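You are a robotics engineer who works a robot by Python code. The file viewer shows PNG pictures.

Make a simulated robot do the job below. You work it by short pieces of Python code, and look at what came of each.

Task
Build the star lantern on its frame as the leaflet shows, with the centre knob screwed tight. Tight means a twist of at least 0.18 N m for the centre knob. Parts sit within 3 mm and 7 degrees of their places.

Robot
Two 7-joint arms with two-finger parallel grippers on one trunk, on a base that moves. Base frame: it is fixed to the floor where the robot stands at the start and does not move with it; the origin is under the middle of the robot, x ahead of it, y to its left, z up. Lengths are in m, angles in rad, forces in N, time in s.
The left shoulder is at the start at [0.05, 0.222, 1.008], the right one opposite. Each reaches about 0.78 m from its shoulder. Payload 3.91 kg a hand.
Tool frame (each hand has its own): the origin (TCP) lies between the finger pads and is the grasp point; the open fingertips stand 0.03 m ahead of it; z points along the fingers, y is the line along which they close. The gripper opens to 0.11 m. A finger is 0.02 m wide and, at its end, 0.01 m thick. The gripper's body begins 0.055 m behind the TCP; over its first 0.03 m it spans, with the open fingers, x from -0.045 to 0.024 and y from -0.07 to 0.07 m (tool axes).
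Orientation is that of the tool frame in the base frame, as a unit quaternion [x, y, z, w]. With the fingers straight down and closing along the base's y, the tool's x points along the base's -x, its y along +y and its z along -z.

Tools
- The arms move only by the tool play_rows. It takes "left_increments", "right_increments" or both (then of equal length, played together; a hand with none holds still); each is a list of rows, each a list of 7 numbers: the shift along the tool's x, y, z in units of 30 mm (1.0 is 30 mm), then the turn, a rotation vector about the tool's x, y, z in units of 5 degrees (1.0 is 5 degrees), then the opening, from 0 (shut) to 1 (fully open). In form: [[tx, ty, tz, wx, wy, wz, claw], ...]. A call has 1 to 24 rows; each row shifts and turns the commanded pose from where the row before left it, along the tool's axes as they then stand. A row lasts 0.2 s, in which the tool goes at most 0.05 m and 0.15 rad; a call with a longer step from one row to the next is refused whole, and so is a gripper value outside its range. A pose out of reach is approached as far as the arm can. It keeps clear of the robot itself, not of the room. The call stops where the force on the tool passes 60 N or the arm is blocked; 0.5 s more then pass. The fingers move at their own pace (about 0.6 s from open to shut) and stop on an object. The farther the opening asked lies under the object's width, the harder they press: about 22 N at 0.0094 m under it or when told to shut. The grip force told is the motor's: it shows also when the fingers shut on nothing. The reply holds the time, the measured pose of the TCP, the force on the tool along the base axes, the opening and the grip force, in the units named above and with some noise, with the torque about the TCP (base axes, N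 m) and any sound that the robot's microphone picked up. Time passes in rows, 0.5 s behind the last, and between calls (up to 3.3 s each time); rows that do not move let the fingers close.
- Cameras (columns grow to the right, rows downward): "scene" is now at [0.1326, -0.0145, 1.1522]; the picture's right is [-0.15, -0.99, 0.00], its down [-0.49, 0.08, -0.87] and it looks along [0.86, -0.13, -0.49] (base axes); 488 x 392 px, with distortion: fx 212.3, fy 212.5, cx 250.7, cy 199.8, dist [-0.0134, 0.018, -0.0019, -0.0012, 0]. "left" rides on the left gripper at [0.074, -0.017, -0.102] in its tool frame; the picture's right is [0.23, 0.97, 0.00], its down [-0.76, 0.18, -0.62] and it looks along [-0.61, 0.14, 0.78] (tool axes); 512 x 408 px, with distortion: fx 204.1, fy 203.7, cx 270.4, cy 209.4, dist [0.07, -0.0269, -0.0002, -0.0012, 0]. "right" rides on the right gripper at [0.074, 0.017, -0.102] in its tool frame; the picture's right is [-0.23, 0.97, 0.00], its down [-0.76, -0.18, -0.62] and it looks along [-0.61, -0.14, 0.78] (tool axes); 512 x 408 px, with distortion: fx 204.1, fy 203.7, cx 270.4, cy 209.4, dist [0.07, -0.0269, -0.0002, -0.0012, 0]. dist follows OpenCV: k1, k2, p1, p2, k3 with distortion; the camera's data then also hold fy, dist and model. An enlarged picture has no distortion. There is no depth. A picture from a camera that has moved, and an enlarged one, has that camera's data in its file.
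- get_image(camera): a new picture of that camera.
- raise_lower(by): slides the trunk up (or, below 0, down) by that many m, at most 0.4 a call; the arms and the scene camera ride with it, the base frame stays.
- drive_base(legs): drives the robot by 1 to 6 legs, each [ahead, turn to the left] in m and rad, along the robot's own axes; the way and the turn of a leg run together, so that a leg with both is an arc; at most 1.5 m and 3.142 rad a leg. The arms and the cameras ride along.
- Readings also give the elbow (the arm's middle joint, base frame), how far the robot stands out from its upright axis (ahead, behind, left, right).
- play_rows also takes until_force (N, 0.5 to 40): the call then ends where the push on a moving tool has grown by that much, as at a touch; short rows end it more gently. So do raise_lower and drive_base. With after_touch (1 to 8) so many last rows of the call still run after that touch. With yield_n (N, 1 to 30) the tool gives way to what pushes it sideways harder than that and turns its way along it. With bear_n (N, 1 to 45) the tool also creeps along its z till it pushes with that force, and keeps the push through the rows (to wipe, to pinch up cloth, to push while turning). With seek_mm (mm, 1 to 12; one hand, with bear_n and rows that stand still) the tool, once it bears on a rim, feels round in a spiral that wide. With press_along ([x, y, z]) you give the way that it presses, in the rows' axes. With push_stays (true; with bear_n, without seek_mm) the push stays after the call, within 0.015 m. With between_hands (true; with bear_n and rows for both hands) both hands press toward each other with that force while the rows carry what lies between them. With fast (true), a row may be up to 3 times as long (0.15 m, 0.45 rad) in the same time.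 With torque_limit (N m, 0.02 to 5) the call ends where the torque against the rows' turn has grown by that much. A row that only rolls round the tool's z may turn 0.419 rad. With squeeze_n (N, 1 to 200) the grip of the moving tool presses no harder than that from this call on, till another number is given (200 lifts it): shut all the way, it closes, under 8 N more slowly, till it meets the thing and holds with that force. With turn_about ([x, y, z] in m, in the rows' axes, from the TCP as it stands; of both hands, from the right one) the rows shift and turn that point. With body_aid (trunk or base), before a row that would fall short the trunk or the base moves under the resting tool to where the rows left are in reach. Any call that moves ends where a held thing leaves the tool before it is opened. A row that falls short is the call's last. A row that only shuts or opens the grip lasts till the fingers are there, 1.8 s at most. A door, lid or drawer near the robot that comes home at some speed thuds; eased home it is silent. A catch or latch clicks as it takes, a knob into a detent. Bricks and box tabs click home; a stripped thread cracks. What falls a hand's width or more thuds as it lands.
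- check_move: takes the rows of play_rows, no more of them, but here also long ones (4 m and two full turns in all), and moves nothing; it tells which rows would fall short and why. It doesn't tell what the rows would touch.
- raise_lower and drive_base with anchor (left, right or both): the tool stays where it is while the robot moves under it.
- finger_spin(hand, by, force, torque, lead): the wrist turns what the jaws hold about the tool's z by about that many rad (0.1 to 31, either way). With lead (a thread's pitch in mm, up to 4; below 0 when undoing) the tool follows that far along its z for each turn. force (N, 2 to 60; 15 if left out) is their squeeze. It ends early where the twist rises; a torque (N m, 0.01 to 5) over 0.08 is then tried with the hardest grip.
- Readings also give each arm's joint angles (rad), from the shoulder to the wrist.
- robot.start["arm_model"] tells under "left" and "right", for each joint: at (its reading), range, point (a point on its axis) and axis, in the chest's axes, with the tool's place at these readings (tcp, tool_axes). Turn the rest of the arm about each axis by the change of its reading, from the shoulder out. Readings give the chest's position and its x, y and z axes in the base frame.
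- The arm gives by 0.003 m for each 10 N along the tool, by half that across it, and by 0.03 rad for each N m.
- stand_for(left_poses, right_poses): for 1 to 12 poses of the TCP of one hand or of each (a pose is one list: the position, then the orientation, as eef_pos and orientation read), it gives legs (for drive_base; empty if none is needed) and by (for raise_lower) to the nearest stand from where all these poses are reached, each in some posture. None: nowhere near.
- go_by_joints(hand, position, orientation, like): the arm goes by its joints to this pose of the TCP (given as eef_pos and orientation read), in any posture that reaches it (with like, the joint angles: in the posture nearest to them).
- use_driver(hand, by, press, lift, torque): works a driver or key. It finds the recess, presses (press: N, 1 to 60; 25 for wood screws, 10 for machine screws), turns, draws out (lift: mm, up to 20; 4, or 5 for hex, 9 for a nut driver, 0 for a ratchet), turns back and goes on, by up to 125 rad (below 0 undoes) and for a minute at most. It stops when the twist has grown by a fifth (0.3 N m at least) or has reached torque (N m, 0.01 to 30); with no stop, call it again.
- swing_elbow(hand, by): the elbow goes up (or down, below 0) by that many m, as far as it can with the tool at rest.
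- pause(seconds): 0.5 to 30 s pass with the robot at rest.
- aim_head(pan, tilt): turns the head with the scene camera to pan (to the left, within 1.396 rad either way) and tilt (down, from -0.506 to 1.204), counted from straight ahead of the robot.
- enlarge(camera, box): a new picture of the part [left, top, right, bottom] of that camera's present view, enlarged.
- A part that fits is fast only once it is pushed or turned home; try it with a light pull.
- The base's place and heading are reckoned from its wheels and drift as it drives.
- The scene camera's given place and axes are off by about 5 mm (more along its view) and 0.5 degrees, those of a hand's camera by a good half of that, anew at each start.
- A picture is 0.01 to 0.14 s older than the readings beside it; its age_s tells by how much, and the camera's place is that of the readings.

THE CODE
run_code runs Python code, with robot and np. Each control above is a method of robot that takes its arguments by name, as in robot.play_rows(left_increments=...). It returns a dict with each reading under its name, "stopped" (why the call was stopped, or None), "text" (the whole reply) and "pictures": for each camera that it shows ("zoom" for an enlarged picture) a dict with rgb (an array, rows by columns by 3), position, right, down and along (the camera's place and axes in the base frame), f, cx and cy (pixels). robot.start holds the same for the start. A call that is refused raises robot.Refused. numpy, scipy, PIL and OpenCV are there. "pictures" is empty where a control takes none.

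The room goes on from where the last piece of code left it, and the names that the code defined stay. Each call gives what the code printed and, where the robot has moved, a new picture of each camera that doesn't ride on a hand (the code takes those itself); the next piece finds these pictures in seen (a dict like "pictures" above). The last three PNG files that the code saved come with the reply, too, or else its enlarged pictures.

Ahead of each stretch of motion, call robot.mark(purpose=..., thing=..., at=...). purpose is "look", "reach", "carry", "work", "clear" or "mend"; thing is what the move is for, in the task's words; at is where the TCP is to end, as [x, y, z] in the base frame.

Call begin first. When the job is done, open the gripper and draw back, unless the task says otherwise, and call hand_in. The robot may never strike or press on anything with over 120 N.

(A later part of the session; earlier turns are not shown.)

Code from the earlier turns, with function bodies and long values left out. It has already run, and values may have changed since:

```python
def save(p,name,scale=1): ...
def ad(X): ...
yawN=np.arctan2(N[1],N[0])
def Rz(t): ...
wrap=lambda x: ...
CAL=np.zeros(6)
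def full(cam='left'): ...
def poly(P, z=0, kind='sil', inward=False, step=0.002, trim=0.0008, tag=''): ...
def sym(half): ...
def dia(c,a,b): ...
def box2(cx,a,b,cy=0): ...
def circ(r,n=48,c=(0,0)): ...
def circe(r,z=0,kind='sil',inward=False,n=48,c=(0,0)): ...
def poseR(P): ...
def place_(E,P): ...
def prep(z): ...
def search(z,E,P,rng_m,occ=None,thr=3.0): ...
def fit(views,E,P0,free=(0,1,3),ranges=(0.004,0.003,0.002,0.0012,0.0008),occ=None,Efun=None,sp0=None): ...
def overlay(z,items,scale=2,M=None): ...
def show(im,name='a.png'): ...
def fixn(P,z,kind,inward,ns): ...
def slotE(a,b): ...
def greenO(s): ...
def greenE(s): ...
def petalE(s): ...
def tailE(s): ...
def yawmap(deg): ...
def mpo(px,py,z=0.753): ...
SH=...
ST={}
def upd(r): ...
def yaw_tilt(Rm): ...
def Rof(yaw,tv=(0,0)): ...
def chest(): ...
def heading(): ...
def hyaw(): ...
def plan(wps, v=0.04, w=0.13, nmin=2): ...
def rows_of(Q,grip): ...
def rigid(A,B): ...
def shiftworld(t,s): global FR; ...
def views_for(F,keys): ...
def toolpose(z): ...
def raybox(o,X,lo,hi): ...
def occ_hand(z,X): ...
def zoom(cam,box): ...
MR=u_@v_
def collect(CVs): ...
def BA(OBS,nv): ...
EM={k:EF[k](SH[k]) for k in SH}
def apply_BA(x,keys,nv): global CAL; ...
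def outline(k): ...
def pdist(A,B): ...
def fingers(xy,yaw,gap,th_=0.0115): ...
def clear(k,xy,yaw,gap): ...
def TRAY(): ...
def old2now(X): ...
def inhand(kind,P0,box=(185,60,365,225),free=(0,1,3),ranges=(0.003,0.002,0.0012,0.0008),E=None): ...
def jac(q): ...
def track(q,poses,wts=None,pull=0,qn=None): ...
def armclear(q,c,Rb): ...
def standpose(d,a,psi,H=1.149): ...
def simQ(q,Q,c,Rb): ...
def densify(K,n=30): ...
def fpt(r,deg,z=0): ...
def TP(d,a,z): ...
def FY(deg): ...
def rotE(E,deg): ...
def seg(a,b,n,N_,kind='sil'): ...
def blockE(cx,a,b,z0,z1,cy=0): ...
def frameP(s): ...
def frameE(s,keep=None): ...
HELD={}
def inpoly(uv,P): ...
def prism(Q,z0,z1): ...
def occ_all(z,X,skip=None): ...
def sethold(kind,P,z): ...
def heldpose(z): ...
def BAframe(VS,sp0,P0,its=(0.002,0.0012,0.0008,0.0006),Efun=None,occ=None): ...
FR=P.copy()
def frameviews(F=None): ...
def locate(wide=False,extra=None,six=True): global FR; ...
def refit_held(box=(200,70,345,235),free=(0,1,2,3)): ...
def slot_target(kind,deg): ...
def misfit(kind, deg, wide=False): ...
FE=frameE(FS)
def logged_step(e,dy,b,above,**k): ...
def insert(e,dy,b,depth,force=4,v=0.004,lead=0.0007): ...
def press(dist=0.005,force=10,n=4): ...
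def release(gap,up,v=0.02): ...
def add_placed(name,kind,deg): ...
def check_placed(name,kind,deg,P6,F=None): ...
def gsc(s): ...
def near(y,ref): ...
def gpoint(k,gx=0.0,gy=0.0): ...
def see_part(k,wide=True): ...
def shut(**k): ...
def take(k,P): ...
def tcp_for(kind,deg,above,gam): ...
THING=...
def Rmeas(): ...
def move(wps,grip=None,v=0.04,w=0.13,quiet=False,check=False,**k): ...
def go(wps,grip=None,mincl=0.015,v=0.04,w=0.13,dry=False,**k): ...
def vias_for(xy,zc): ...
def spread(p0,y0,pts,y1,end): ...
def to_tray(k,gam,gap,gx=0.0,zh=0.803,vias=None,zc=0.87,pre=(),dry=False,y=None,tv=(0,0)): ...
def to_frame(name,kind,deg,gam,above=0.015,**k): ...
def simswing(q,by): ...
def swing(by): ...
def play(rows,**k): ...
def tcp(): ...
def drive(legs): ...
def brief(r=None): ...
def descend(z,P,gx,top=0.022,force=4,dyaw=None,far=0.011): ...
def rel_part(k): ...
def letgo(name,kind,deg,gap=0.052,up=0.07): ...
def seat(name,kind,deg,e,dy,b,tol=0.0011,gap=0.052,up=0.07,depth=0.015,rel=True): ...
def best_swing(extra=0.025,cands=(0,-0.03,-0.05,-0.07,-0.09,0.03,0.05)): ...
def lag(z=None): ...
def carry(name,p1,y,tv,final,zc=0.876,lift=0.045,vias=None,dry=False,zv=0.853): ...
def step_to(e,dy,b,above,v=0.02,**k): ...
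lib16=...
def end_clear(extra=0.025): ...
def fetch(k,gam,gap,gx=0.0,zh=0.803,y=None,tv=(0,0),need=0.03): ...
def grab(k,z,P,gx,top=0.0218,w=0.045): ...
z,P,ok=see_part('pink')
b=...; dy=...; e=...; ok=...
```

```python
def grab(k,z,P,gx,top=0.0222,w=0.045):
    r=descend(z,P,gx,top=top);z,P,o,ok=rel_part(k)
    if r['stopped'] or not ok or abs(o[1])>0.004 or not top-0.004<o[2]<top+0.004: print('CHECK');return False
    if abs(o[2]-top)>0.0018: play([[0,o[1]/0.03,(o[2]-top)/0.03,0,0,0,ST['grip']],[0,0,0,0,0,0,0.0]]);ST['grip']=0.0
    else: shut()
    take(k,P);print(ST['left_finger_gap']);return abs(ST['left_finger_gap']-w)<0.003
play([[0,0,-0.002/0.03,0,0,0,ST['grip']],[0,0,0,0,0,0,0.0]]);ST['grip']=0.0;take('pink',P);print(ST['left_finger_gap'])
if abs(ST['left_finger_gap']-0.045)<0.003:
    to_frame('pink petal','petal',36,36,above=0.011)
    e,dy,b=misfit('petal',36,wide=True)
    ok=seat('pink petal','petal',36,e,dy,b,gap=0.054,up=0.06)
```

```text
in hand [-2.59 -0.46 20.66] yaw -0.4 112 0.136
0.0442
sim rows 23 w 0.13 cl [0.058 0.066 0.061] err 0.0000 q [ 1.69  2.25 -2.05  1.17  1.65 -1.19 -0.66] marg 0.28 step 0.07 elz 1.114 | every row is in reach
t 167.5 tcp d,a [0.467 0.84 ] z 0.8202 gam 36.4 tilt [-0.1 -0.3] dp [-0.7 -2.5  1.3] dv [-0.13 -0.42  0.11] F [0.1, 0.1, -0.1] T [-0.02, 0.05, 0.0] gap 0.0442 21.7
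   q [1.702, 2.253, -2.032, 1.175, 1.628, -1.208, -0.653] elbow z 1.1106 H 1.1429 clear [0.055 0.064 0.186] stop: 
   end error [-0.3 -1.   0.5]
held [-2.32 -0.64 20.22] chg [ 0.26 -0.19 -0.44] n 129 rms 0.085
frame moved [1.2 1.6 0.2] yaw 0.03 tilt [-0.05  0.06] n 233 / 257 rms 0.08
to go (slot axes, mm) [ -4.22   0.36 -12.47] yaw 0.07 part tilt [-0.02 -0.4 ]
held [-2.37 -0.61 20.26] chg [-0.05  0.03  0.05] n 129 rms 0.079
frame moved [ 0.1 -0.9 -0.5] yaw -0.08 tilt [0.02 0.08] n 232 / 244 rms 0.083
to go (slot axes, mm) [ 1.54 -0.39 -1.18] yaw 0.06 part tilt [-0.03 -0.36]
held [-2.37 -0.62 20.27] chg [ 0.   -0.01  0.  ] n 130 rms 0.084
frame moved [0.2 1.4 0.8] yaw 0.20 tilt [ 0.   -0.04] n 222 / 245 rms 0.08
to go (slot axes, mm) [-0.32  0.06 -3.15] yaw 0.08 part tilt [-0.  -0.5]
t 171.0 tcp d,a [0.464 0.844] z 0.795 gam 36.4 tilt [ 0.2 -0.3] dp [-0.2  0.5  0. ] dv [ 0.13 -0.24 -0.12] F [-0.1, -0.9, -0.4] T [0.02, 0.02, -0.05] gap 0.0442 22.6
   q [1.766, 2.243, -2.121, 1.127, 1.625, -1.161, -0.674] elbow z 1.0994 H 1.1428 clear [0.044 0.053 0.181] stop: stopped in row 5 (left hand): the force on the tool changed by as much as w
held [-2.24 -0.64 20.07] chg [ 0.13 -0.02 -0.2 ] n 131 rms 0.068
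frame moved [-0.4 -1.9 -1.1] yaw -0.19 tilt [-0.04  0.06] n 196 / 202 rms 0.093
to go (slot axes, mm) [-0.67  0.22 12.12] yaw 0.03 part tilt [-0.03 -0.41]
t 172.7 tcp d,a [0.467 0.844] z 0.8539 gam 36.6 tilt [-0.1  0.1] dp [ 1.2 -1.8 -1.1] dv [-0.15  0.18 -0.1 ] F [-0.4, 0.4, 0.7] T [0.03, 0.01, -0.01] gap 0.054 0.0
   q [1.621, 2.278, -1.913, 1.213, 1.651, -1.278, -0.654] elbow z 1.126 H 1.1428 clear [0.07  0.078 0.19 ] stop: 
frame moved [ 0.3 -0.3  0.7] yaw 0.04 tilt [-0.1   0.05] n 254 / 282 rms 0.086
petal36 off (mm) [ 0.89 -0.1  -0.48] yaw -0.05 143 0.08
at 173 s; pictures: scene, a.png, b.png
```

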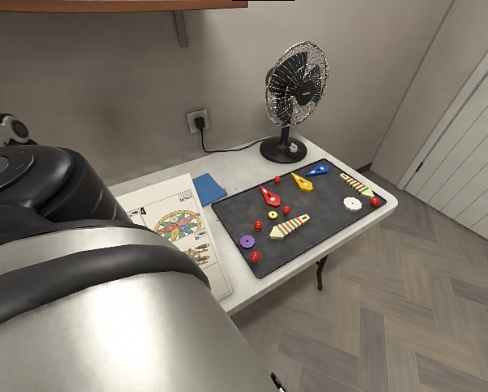

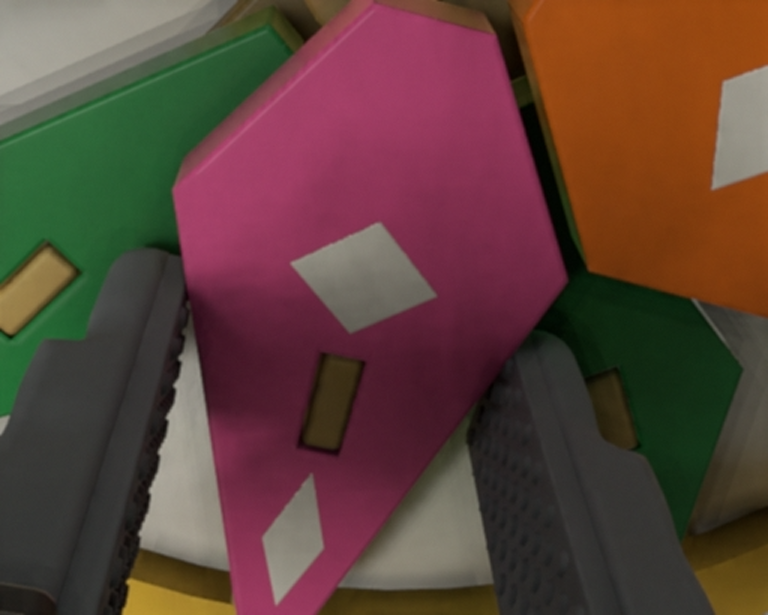

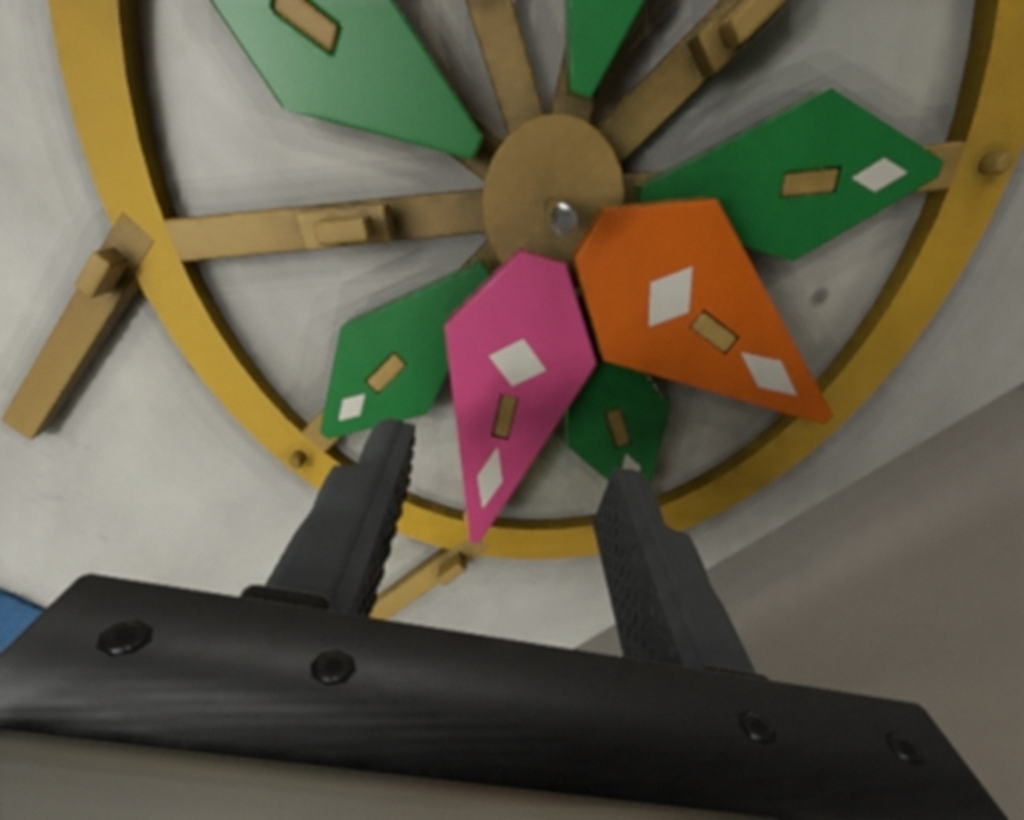

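```python
SH['petal']=SH['petal']*0.998;EM['petal']=petalE(SH['petal'])
def slot_target(kind,deg):
    if kind=='green': return np.r_[Rz(np.radians(deg))@[0.078,0,0.012]],deg
    if kind=='petal': return np.r_[Rz(np.radians(deg))@[0.0641,0,0.0245]],deg
    if kind=='tail': return np.array([0.128,np.sign(deg)*0.0849,0.012]),0
def arc_to(d,a,psi):
    # one arc that gives the wanted heading and place along the table
    c=chest()[0];a0,d0=ad(c);p0=wrap(heading()-yawN);t=np.radians(psi)-p0;m=p0+t/2;s=(a-a0)/np.sin(m);print('leg',round(s,3),round(t,3),'-> d',round(d0+s*np.cos(m),3));return [s,t]
print(ad(chest()[0]),np.degrees(wrap(heading()-yawN)))
robot.mark(purpose='reach',thing='blue petal',at=[*map(float,gpoint('blue',-0.004)),0.78])
drive([arc_to(-0.219,0.548,-91)]);brief()
to_tray('blue',1,0.056,gx=-0.004,vias=[TP(0.33,0.30,0.87)],dry=True);end_clear()
def fanclear():
    Qd=ST['Qd'];m=9
    for x in Qd:
        hd=np.array([[a,b,c] for a in(-.045,.03) for b in(-.075,.075) for c in(-.055,-.11)]+[[0.1,-0.017,-0.12],[0.09,-0.017,-0.09],[0,0,-0.19]]);W_=x[:3]+hd@Rof(x[3],x[4:]).T
        for w_ in W_:
            a,d=ad(w_);rr=max(0,np.hypot(a-0.066,w_[2]-1.0)-0.145);m=min(m,np.hypot(rr,max(0,0.40-d)))
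    print('fan clearance',round(m,3));return m
fanclear()
```

```text
[ 0.706 -0.23 ] -79.93674821168797
leg 0.158 -0.193 -> d -0.217
stand d,a [-0.217  0.542] psi -91.5 None
t 174.4 tcp d,a [0.493 0.538] z 0.8547 gam 25.0 tilt [-0.1 -0.1] dp [ 1.2 -1.8 -1.1] dv [-0.15  0.18 -0.1 ] F [-0.4, 0.1, -0.3] T [0.0, 0.0, -0.02] gap 0.054 0.1
   q [1.621, 2.281, -1.916, 1.22, 1.646, -1.271, -0.648] elbow z 1.1288 H 1.1442 clear [0.074 0.094 0.218] stop: 
sim rows 16 w 0.13 cl [0.074 0.094 0.166] err 0.0000 q [ 1.39  1.01 -1.86  0.98  1.75 -1.15 -0.06] marg 0.27 step 0.06 elz 1.107 | every row is in reach
   with descent [0.074 0.094 0.166] err 0.0000 q4 0.92
fan clearance 0.015
at 174 s; pictures: scene
```

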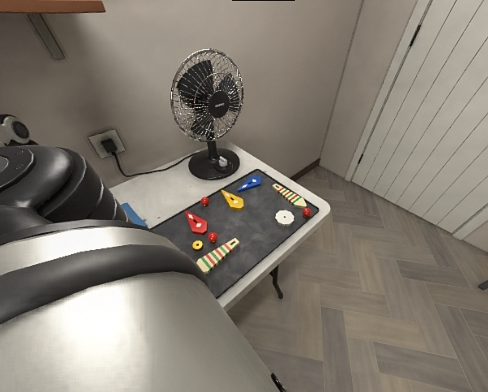

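```python
to_tray('blue',1,0.056,gx=-0.004,vias=[TP(0.29,0.32,0.87)],dry=True)
if fanclear()>0.04:
    to_tray('blue',1,0.056,gx=-0.004,vias=[TP(0.29,0.32,0.87)])
    z,P,ok=see_part('blue');print(ok);save(full(),'b.png',2)
```

```text
sim rows 17 w 0.13 cl [0.074 0.094 0.124] err 0.0000 q [ 1.39  1.02 -1.86  0.98  1.74 -1.15 -0.06] marg 0.20 step 0.06 elz 1.107 | every row is in reach
fan clearance 0.052
sim rows 17 w 0.13 cl [0.074 0.094 0.124] err 0.0000 q [ 1.39  1.02 -1.86  0.98  1.74 -1.15 -0.06] marg 0.20 step 0.06 elz 1.107 | every row is in reach
t 178.3 tcp d,a [0.269 0.045] z 0.8037 gam 0.8 tilt [-0.1 -0.1] dp [-1.9 -1.2  0.7] dv [-0.08 -0.14  0.07] F [-0.4, 0.7, 0.0] T [-0.02, 0.0, -0.02] gap 0.0556 0.0
   q [1.382, 1.009, -1.847, 0.97, 1.737, -1.157, -0.059] elbow z 1.1055 H 1.1446 clear [0.159 0.235 0.421] stop: 
   end error [-0.8 -0.5  0.3]
blue vs map [-4.8 -0.1 -0.6 -6.6] n 128 / 128 rms 0.056
True
at 178 s; pictures: scene, a.png, b.png
```

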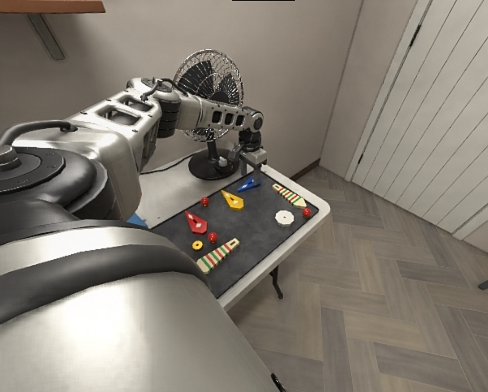

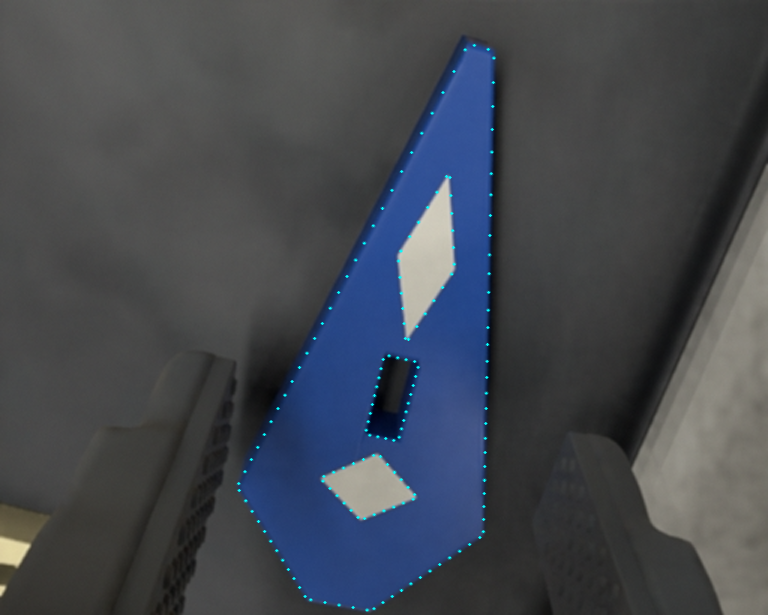

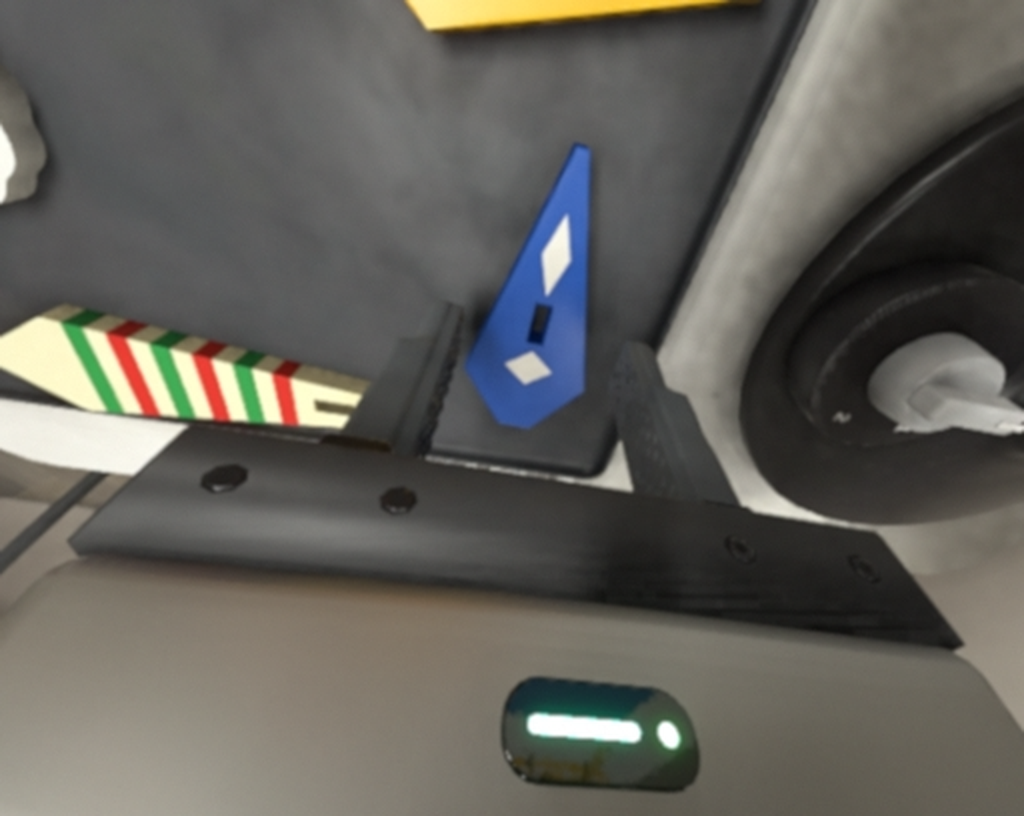

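```python
def back_to_frame_stand(name,final,d=0.23):
    robot.mark(purpose='carry',thing=name,at=[float(x) for x in final])
    p=tcp()[0];a,dd=ad(p);tv=yaw_tilt(tcp()[1])[1]
    go([(p+[0,0,0.04],hyaw(),tv),(TP(min(dd,d),a+0.03,0.86),hyaw(),tv)])
    leg=arc_to(-0.23,0.707,-80);drive([[leg[0]/1.02,leg[1]/1.02]]);brief()
if grab('blue',z,P,-0.004):
    back_to_frame_stand('blue petal',fpt(0.06,324,0.797))
    to_frame('blue petal','petal',324,144,above=0.04,lift=0,vias=[TP(0.40,0.60,0.876)])
    e,dy,b=misfit('petal',324,wide=True)
    show(overlay(zoom('left',[60,0,480,235]),[(FE,ST['last'][2])],2.2),'b.png')
```

```text
descend [ -2.8   0.1 -24.2] lag [-2.1 -0.  -1.3] yaw -0.3
t 180.2 tcp d,a [0.269 0.044] z 0.7801 gam 0.5 tilt [-0.2 -0.2] dp [ 0.7 -0.7  1. ] dv [-0.18 -0.15  0.04] F [-0.8, 0.7, 0.7] T [0.02, -0.03, 0.0] gap 0.0556 0.1
   q [1.319, 0.969, -1.833, 0.909, 1.751, -1.114, -0.091] elbow z 1.0922 H 1.1446 clear [0.159 0.235 0.421] stop: 
blue vs map [-4.   0.9 -0.  -6.6] n 127 / 127 rms 0.045
in tool [ 3.8 -0.5 22.6] yaw -179.9
gap 0.0428 grip 22.1 F [0.0, 0.3, -0.2]
in hand [ 4.04 -0.44 22.27] yaw -179.9 119 0.038
0.0428
sim rows 4 w 0.13 cl [0.151 0.221 0.39 ] err 0.0000 q [ 1.54  1.18 -1.85  1.37  1.62 -1.27  0.18] marg 0.72 step 0.06 elz 1.135 | every row is in reach
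t 182.6 tcp d,a [0.231 0.073] z 0.8614 gam 0.5 tilt [-0.2 -0.2] dp [-0.  -1.1  1.4] dv [-0.13 -0.11  0.03] F [0.3, -1.0, -0.2] T [0.04, 0.0, -0.02] gap 0.0428 21.6
   q [1.525, 1.175, -1.833, 1.356, 1.614, -1.271, 0.171] elbow z 1.1354 H 1.1473 clear [0.152 0.221 0.389] stop: 
   end error [-0.  -0.2  0.2]
leg -0.164 0.201 -> d -0.23
stand d,a [-0.23   0.705] psi -79.7 None
t 184.3 tcp d,a [0.305 0.338] z 0.8612 gam 12.3 tilt [-0.1  0.1] dp [-0.  -1.1  1.4] dv [-0.13 -0.11  0.03] F [-0.8, -0.4, -0.3] T [0.01, 0.0, -0.01] gap 0.0428 21.7
   q [1.522, 1.178, -1.829, 1.356, 1.618, -1.267, 0.164] elbow z 1.1344 H 1.1482 clear [0.083 0.11  0.148] stop: 
sim rows 21 w 0.13 cl [0.082 0.07  0.093] err 0.0000 q [ 1.56  2.49 -1.93  1.59  1.57 -1.21  1.38] marg 0.06 step 0.04 elz 1.144 | every row is in reach
t 189.5 tcp d,a [0.396 0.844] z 0.848 gam 143.9 tilt [ 0.2 -0. ] dp [-1.  -3.  -1.6] dv [-0.09  0.07 -0.1 ] F [0.0, 0.5, -0.5] T [-0.01, 0.01, 0.0] gap 0.0428 22.1
   q [1.538, 2.475, -1.95, 1.58, 1.595, -1.176, 1.381] elbow z 1.1503 H 1.1496 clear [0.095 0.074 0.122] stop: 
   end error [-0.4 -1.2 -0.6]
held [ 3.9  -0.41 22.62] chg [-0.14  0.03  0.35] n 120 rms 0.079
frame moved [-2.5 -3.3 -0.7] yaw -0.13 tilt [-0.17 -0.08] n 235 / 264 rms 0.108
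to go (slot axes, mm) [  1.77   0.39 -38.09] yaw -0.03 part tilt [-0.12  0.12]
at 190 s; pictures: scene, a.png, b.png
```

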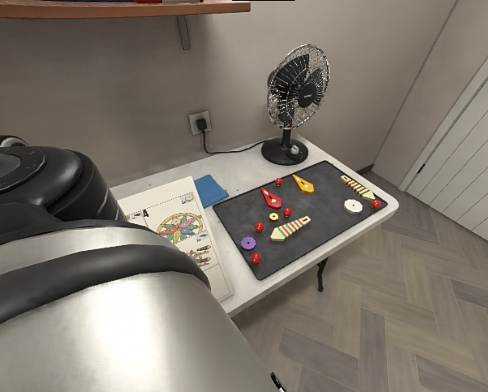

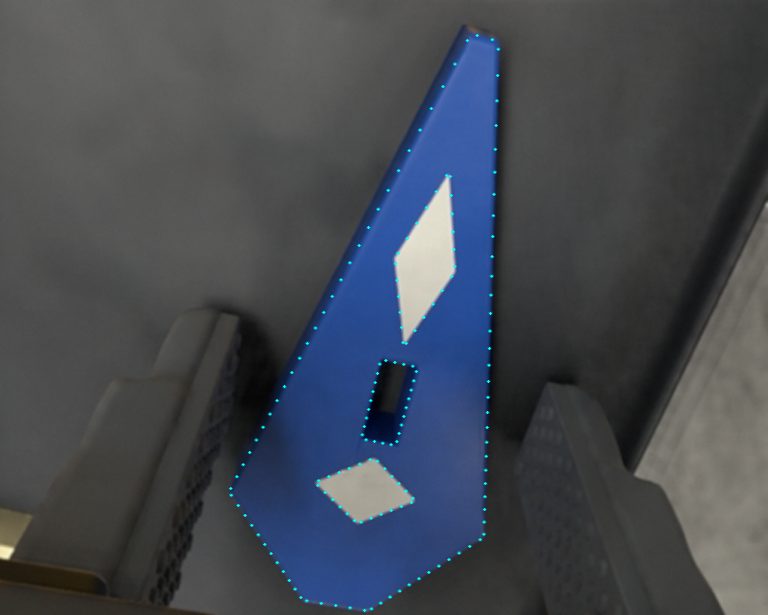

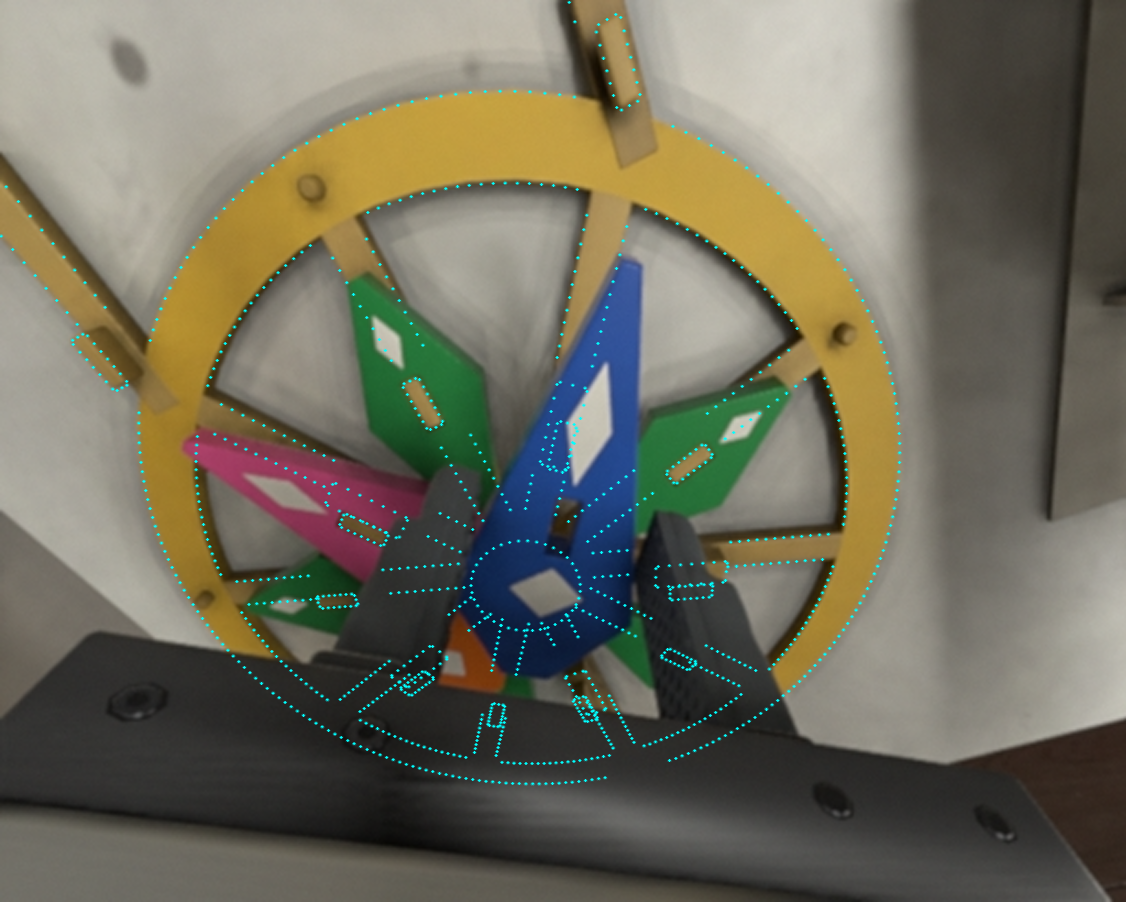

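```python
dC=np.array([-0.0021,0.00045,0]);CAL[:3]+=MR.T@dC;HELD['t']=HELD['t']+dC;HELD['hull']=HELD['hull']+dC;FR[:3]+=Rmeas()@dC
e,dy,b=misfit('petal',324)
ok=seat('blue petal','petal',324,e,dy,b,gap=0.053,up=0.06)
```

```text
held [ 1.78  0.04 22.64] chg [-0.01  0.    0.03] n 121 rms 0.074
frame moved [-0.  0.  0.] yaw -0.01 tilt [-0.18 -0.09] n 227 / 255 rms 0.105
to go (slot axes, mm) [  1.79   0.36 -38.06] yaw -0.03 part tilt [-0.12  0.12]
held [ 1.75  0.02 22.67] chg [-0.03 -0.02  0.03] n 121 rms 0.083
frame moved [-0.2  0.9  0.8] yaw -0.05 tilt [-0.15 -0.25] n 217 / 245 rms 0.114
to go (slot axes, mm) [-0.85 -0.79 -1.1 ] yaw -0.00 part tilt [-0.07  0.05]
held [ 1.8   0.02 22.6 ] chg [ 0.04  0.   -0.07] n 121 rms 0.084
frame moved [ 1.1 -1.2  0.2] yaw 0.10 tilt [-0.09 -0.16] n 208 / 230 rms 0.107
to go (slot axes, mm) [ 0.41  0.72 -3.38] yaw -0.01 part tilt [-0.02  0.1 ]
t 193.6 tcp d,a [0.394 0.843] z 0.7983 gam 143.9 tilt [ 0.2 -0.1] dp [-1.2 -0.3  0. ] dv [-0.06 -0.07 -0.14] F [0.1, -0.2, 0.5] T [0.0, -0.04, -0.01] gap 0.0428 21.9
   q [1.559, 2.405, -2.115, 1.513, 1.616, -1.025, 1.377] elbow z 1.1398 H 1.1462 clear [0.081 0.059 0.116] stop: stopped in row 5 (left hand): the force on the tool changed by as much as w
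held [ 1.75 -0.01 22.57] chg [-0.04 -0.03 -0.02] n 111 rms 0.099
frame moved [-0.6  1.1  0.8] yaw -0.11 tilt [-0.16 -0.26] n 196 / 218 rms 0.123
to go (slot axes, mm) [ 0.38  0.1  11.79] yaw -0.00 part tilt [-0.09  0.01]
t 196.1 tcp d,a [0.395 0.842] z 0.8583 gam 144.0 tilt [ 0.2 -0.1] dp [-1.3 -1.  -0. ] dv [-0.05 -0.06 -0.12] F [1.2, 0.2, -0.1] T [0.01, 0.0, 0.02] gap 0.0531 0.0
   q [1.431, 2.463, -1.927, 1.602, 1.676, -1.131, 1.381] elbow z 1.1698 H 1.1463 clear [0.114 0.091 0.123] stop: 
frame moved [-0.5 -0.5 -1.3] yaw -0.00 tilt [-0.12 -0.07] n 239 / 275 rms 0.109
petal324 off (mm) [ 0.21 -0.14  0.15] yaw 0.09 117 0.079
at 196 s; pictures: scene, a.png, b.png
```

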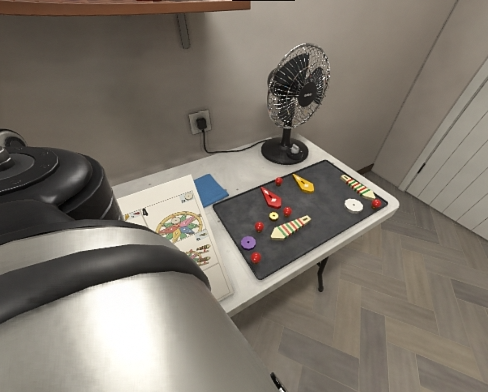

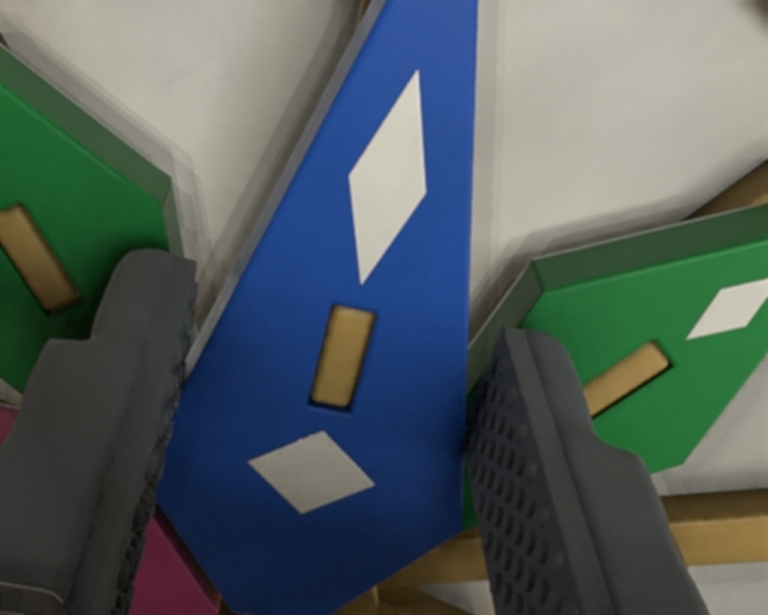

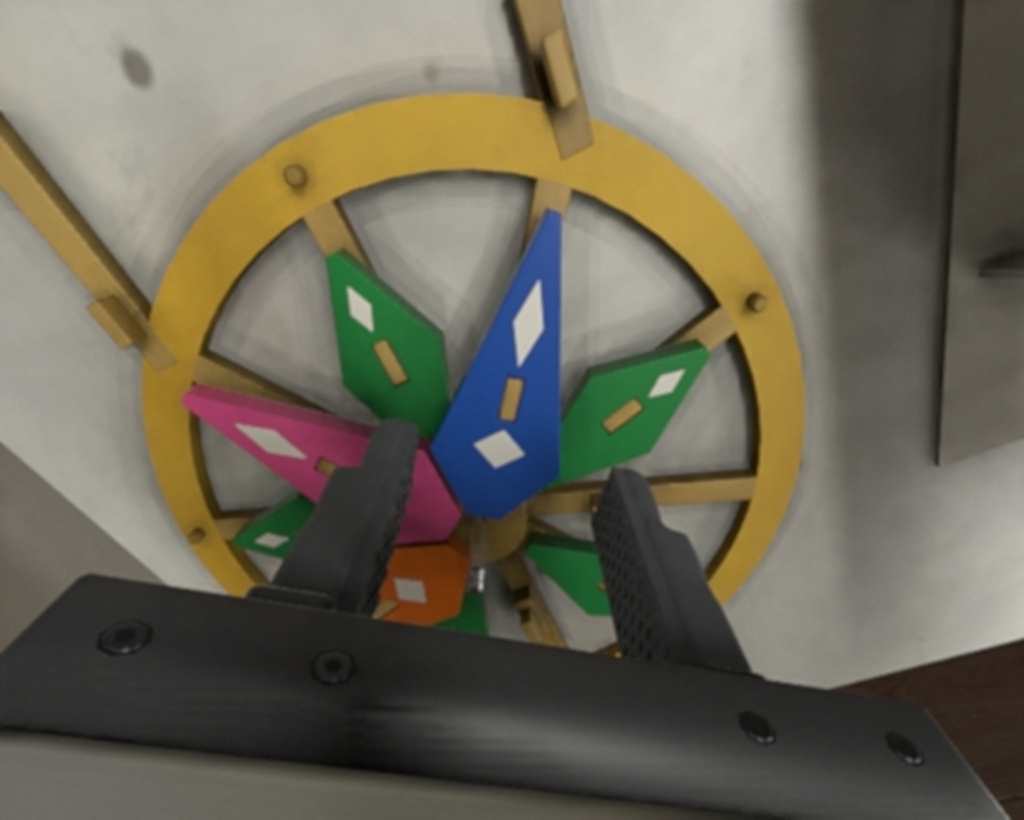

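```python
robot.mark(purpose='reach',thing='yellow petal',at=[*map(float,gpoint('yellow',-0.004)),0.78])
leg=arc_to(-0.222,0.625,-86);drive([[leg[0]/1.03,leg[1]/1.03]]);brief()
V=[TP(0.38,0.50,0.872),TP(0.27,0.30,0.87)]
to_tray('yellow',-88,0.056,gx=-0.004,vias=V,dry=True);s=end_clear()
if fanclear()>0.03 and s['cl'].min()>0.03:
    to_tray('yellow',-88,0.056,gx=-0.004,vias=V)
    z,P,ok=see_part('yellow');print(ok);save(full(),'b.png',2)
```

```text
leg 0.082 -0.111 -> d -0.22
stand d,a [-0.219  0.623] psi -85.9 None
t 197.4 tcp d,a [0.418 0.692] z 0.8576 gam 137.7 tilt [0.2 0.1] dp [-1.3 -1.  -0. ] dv [-0.05 -0.06 -0.12] F [0.1, -0.2, 0.1] T [0.0, -0.01, 0.02] gap 0.0531 0.1
   q [1.431, 2.461, -1.925, 1.597, 1.677, -1.133, 1.379] elbow z 1.1727 H 1.1467 clear [0.111 0.106 0.149] stop: 
sim rows 22 w 0.2 cl [0.081 0.105 0.094] err 0.0000 q [ 1.33  0.94 -1.72  1.08  1.61 -1.2  -1.5 ] marg 0.10 step 0.09 elz 1.097 | every row is in reach
   with descent [0.081 0.105 0.094] err 0.0000 q4 1.02
fan clearance 0.048
sim rows 22 w 0.2 cl [0.081 0.105 0.094] err 0.0000 q [ 1.33  0.94 -1.72  1.08  1.61 -1.2  -1.5 ] marg 0.10 step 0.09 elz 1.097 | every row is in reach
t 202.8 tcp d,a [0.251 0.151] z 0.8056 gam -87.7 tilt [0. 0.] dp [ 1.3 -3.2  2.6] dv [0.   0.   0.19] F [-0.2, -1.5, -0.5] T [0.01, 0.0, -0.04] gap 0.0559 0.1
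   q [1.319, 0.944, -1.7, 1.073, 1.6, -1.21, -1.51] elbow z 1.0937 H 1.1452 clear [0.085 0.135 0.338] stop: 
   end error [ 0.5 -1.3  1. ]
yellow vs map [-2.5 -0.4  1.3 -5.1] n 129 / 129 rms 0.05
True
at 203 s; pictures: scene, a.png, b.png
```

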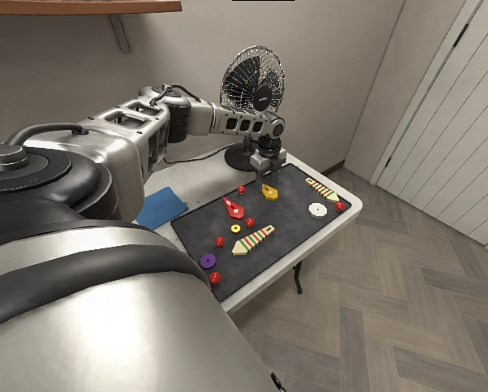

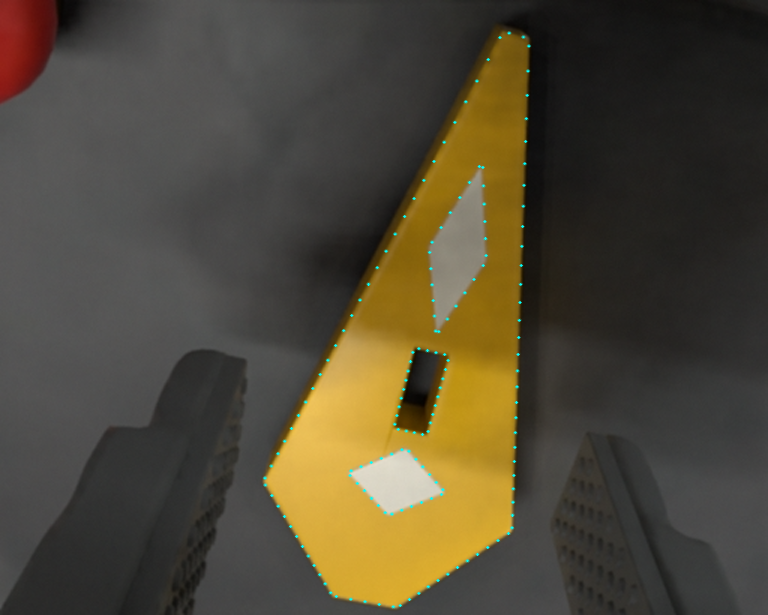

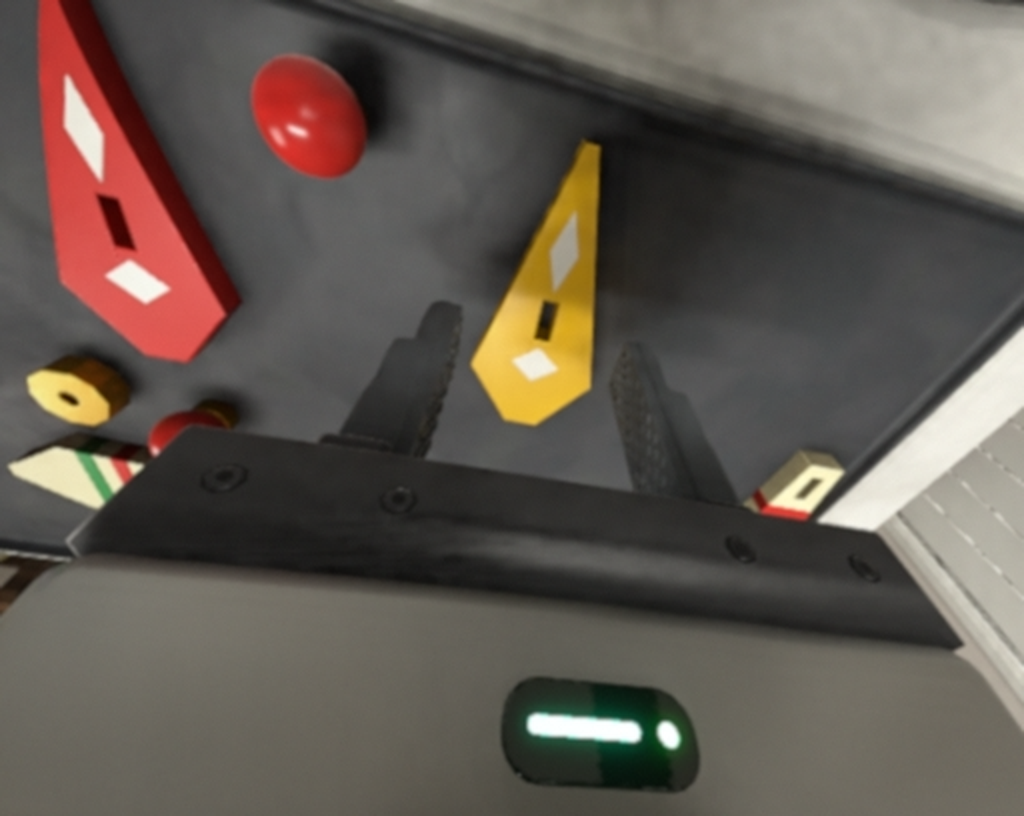

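```python
KV=[zoom('left',[5,165,125,261]),zoom('left',[105,10,215,98])]
if grab('yellow',z,P,-0.005):
    back_to_frame_stand('yellow petal',fpt(0.06,252,0.797),d=0.24)
    to_frame('yellow petal','petal',252,72,above=0.04,lift=0,vias=[TP(0.41,0.60,0.876)])
    e,dy,b=misfit('petal',252,wide=True)
    show(overlay(zoom('left',[60,0,480,235]),[(FE,ST['last'][2])],2.2),'b.png')
```

```text
descend [ -3.3   1.3 -24.2] lag [ 0.1 -0.5  0.6] yaw -0.4
t 204.4 tcp d,a [0.247 0.15 ] z 0.7794 gam -88.1 tilt [0.2 0. ] dp [ 1.6 -0.1 -0.5] dv [0.16 0.05 0.05] F [0.0, 0.0, 0.1] T [-0.02, 0.0, -0.02] gap 0.0559 0.0
   q [1.267, 0.904, -1.693, 1.023, 1.599, -1.164, -1.527] elbow z 1.0861 H 1.1452 clear [0.082 0.132 0.34 ] stop: 
yellow vs map [-3.3 -1.6  0.6 -3.5] n 128 / 128 rms 0.051
in tool [ 6.5  0.7 22.3] yaw -179.9
gap 0.0459 grip 21.8 F [-1.1, -0.6, 0.0]
in hand [ 6.87  0.05 22.14] yaw 179.9 123 0.055
0.0459
sim rows 4 w 0.13 cl [0.083 0.132 0.31 ] err 0.0000 q [ 1.43  1.1  -1.68  1.35  1.56 -1.32 -1.4 ] marg 0.68 step 0.04 elz 1.121 | every row is in reach
t 206.6 tcp d,a [0.241 0.18 ] z 0.8607 gam -88.1 tilt [0.2 0. ] dp [1.7 0.  0.7] dv [0.11 0.03 0.03] F [-0.1, 0.1, -0.2] T [-0.01, -0.01, -0.03] gap 0.0459 21.9
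   q [1.433, 1.105, -1.695, 1.36, 1.564, -1.318, -1.395] elbow z 1.1251 H 1.1464 clear [0.088 0.138 0.31 ] stop: 
   end error [0.3 0.  0.1]
leg -0.086 0.103 -> d -0.23
stand d,a [-0.23   0.708] psi -79.9 None
t 207.9 tcp d,a [0.273 0.316] z 0.8611 gam -82.0 tilt [0.  0.1] dp [1.7 0.  0.7] dv [0.11 0.03 0.03] F [-0.6, 0.4, -0.2] T [-0.01, 0.01, -0.02] gap 0.0459 22.4
   q [1.433, 1.107, -1.695, 1.361, 1.564, -1.316, -1.395] elbow z 1.1244 H 1.1479 clear [0.074 0.097 0.18 ] stop: 
sim rows 24 w 0.13 cl [0.074 0.087 0.083] err 0.0000 q [ 1.37  2.54 -2.03  1.52  1.79 -1.02 -0.09] marg 0.00 step 0.05 elz 1.186 | every row is in reach
t 213.7 tcp d,a [0.38  0.911] z 0.8506 gam 72.1 tilt [ 0.3 -0.1] dp [-0.9 -0.1  1.3] dv [ 0.36 -0.02 -0.21] F [1.4, 0.1, -0.5] T [-0.02, 0.02, -0.05] gap 0.0459 21.8
   q [1.257, 2.494, -2.075, 1.525, 1.918, -0.918, -0.12] elbow z 1.2074 H 1.1504 clear [0.151 0.101 0.083] stop: 
   end error [-0.4 -0.   0.5]
held [ 6.57  0.16 22.73] chg [-0.31  0.11  0.6 ] n 119 rms 0.086
frame moved [-0.1 -2.2 -0.3] yaw 0.15 tilt [-0.11  0.08] n 236 / 268 rms 0.124
to go (slot axes, mm) [ -0.9   -0.92 -39.75] yaw 0.37 part tilt [ 0.16 -0.08]
at 214 s; pictures: scene, a.png, b.png
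```

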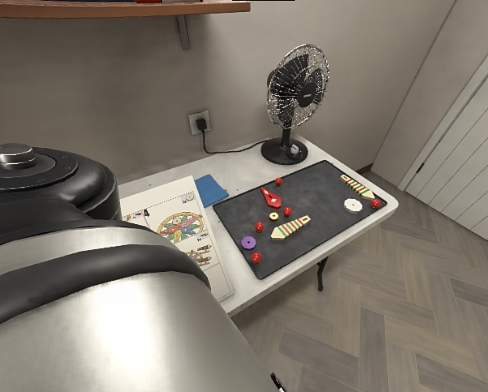

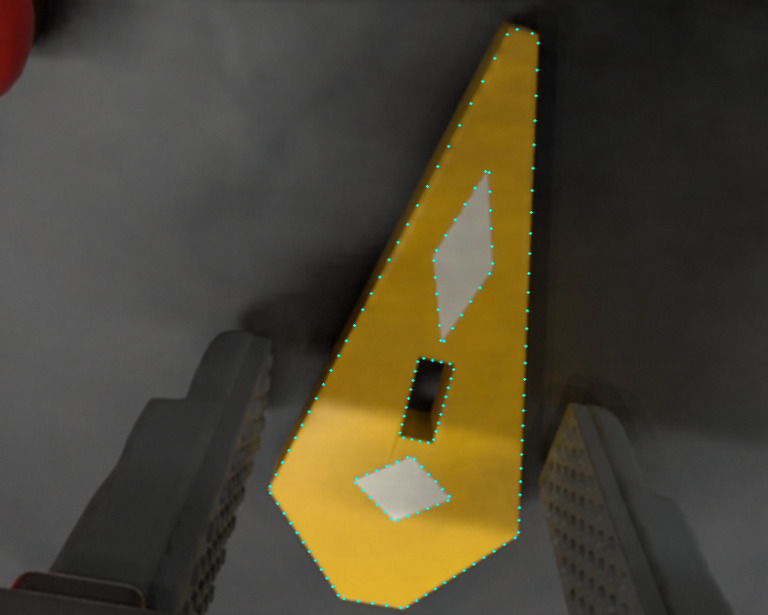

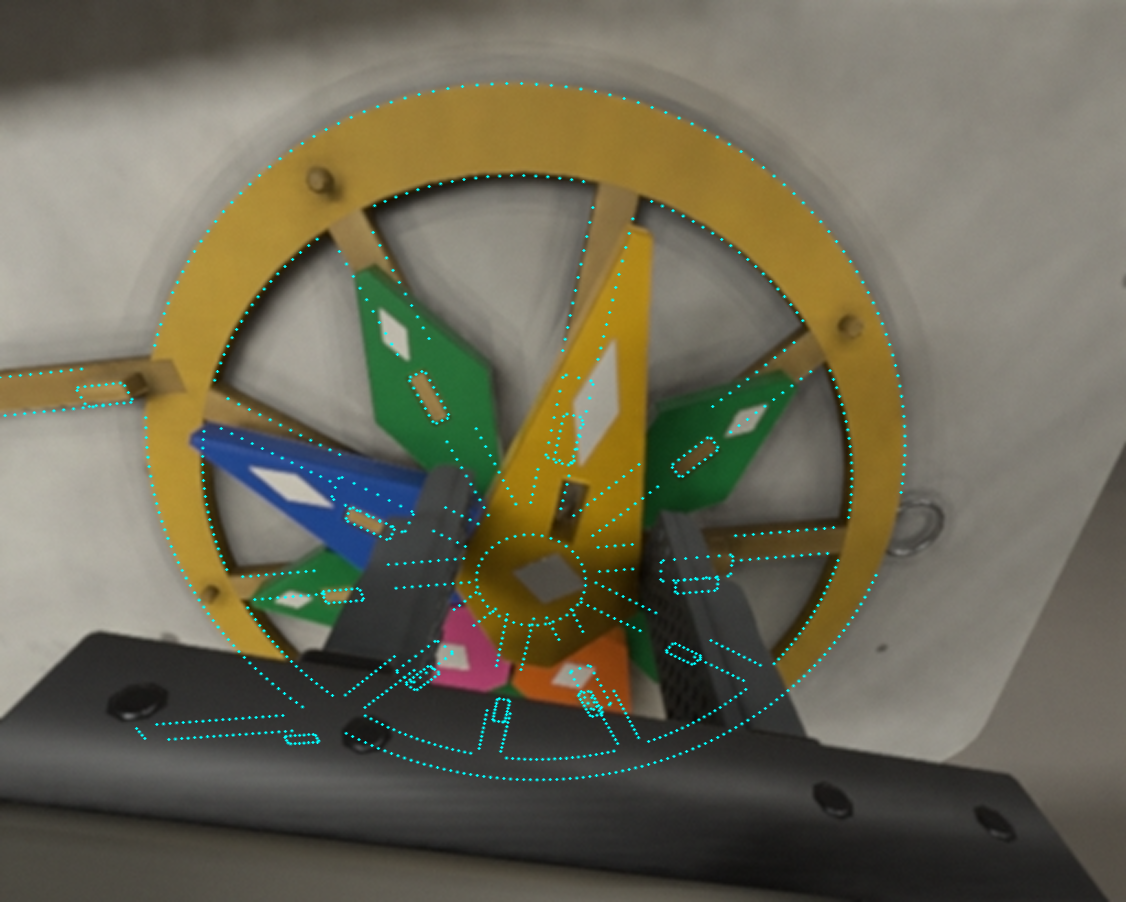

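```python
ok=seat('yellow petal','petal',252,e,dy,b,gap=0.055,up=0.06)
if ok:
    fetch('red',92,0.056,gx=-0.005)
    z,P,ok=see_part('red');print(ok)
```

```text
held [ 6.81  0.05 22.09] chg [ 0.24 -0.11 -0.64] n 119 rms 0.085
frame moved [-0.2  0.8  0.8] yaw -0.04 tilt [-0.09  0.07] n 194 / 200 rms 0.09
to go (slot axes, mm) [ 2.15 -0.05 -2.71] yaw -0.27 part tilt [0.18 0.01]
held [ 6.8   0.05 22.1 ] chg [-0.01  0.    0.01] n 117 rms 0.076
frame moved [-0.8  0.3 -0.2] yaw -0.30 tilt [-0.24  0.18] n 194 / 219 rms 0.122
to go (slot axes, mm) [-1.21  0.43 -2.69] yaw -0.33 part tilt [0.13 0.09]
held [ 6.79  0.06 22.12] chg [-0.01  0.01  0.02] n 115 rms 0.078
frame moved [ 1.3 -0.   0.2] yaw 0.22 tilt [-0.26  0.12] n 193 / 214 rms 0.111
to go (slot axes, mm) [-0.52  0.57 -2.63] yaw 0.18 part tilt [0.1  0.02]
t 218.2 tcp d,a [0.38  0.912] z 0.7979 gam 72.1 tilt [ 0.1 -0.1] dp [0.3 1.2 0. ] dv [ 0.02  0.   -0.2 ] F [0.1, 0.3, 1.7] T [-0.06, -0.01, 0.0] gap 0.0459 21.5
   q [1.328, 2.398, -2.243, 1.442, 1.957, -0.792, -0.148] elbow z 1.1852 H 1.1481 clear [0.127 0.078 0.078] stop: stopped in row 5 (left hand): the force on the tool changed by as much as w
held [ 6.79  0.03 22.02] chg [-0.   -0.03 -0.1 ] n 122 rms 0.073
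frame moved [-0.4  0.2 -1.2] yaw -0.21 tilt [-0.2   0.06] n 177 / 194 rms 0.136
to go (slot axes, mm) [-0.22 -0.4  11.25] yaw 0.10 part tilt [0.17 0.01]
t 220.7 tcp d,a [0.381 0.911] z 0.8583 gam 72.2 tilt [ 0.1 -0.1] dp [-0.1 -0.6  0.4] dv [ 0.02  0.   -0.26] F [-0.3, 0.6, 0.9] T [-0.01, 0.06, -0.02] gap 0.0548 0.0
   q [1.189, 2.484, -2.063, 1.529, 1.993, -0.895, -0.152] elbow z 1.2188 H 1.1482 clear [0.157 0.11  0.086] stop: 
frame moved [ 0.6 -0.7  1.2] yaw -0.07 tilt [-0.21 -0.07] n 251 / 267 rms 0.116
petal252 off (mm) [0.12 0.47 0.76] yaw -0.06 133 0.044
sim rows 19 w 0.13 cl [0.019 0.038 0.085] err 0.0000 q [ 1.02  0.95 -1.22  1.25  1.31 -1.37  1.66] marg 0.08 step 0.04 elz 1.056 | every row is in reach
   with descent [0.01  0.029 0.085] err 0.0000 q4 1.20
sim rows 17 w 0.13 cl [0.054 0.075 0.076] err 0.0000 q [ 1.04  1.22 -1.17  1.63  1.39 -1.48  1.72] marg 0.08 step 0.05 elz 1.094 | every row is in reach
t 224.6 tcp d,a [0.248 0.357] z 0.874 gam 90.1 tilt [-0.1 -0.2] dp [ 1.2 -0.4 -1. ] dv [-0.11 -0.2   0.17] F [-0.4, 0.1, 0.4] T [0.01, 0.01, 0.01] gap 0.0556 0.1
   q [1.042, 1.225, -1.166, 1.632, 1.391, -1.489, 1.726] elbow z 1.093 H 1.1453 clear [0.052 0.075 0.135] stop: 
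   end error [ 0.5 -0.1 -0.4]
t 226.0 tcp d,a [0.248 0.357] z 0.874 gam 90.1 tilt [-0.2 -0. ] dp [ 1.2 -0.4 -1. ] dv [-0.11 -0.2   0.17] F [-0.8, -1.0, 0.3] T [0.01, 0.01, 0.02] gap 0.0556 0.1
   q [1.566, 1.239, -1.833, 1.632, 1.55, -1.306, 1.742] elbow z 1.1413 H 1.147 clear [0.085 0.1   0.135] stop: 
sim rows 4 w 0.13 cl [0.062 0.079 0.135] err 0.0000 q [ 1.4   0.96 -1.85  1.26  1.61 -1.15  1.69] marg 0.70 step 0.04 elz 1.111 | every row is in reach
t 227.3 tcp d,a [0.249 0.296] z 0.8036 gam 92.5 tilt [ 0.  -0.2] dp [ 1.2 -1.2  0.6] dv [ 0.05 -0.16 -0.31] F [0.3, 0.1, -0.5] T [0.01, 0.01, -0.02] gap 0.0556 0.1
   q [1.382, 0.963, -1.813, 1.246, 1.595, -1.166, 1.677] elbow z 1.1085 H 1.147 clear [0.059 0.077 0.195] stop: 
   end error [ 0.2 -0.2  0.1]
red vs map [ 0.1 -3.4  1.3 -4.1] n 140 / 140 rms 0.045
True
at 227 s; pictures: scene, b.png, a.png
```

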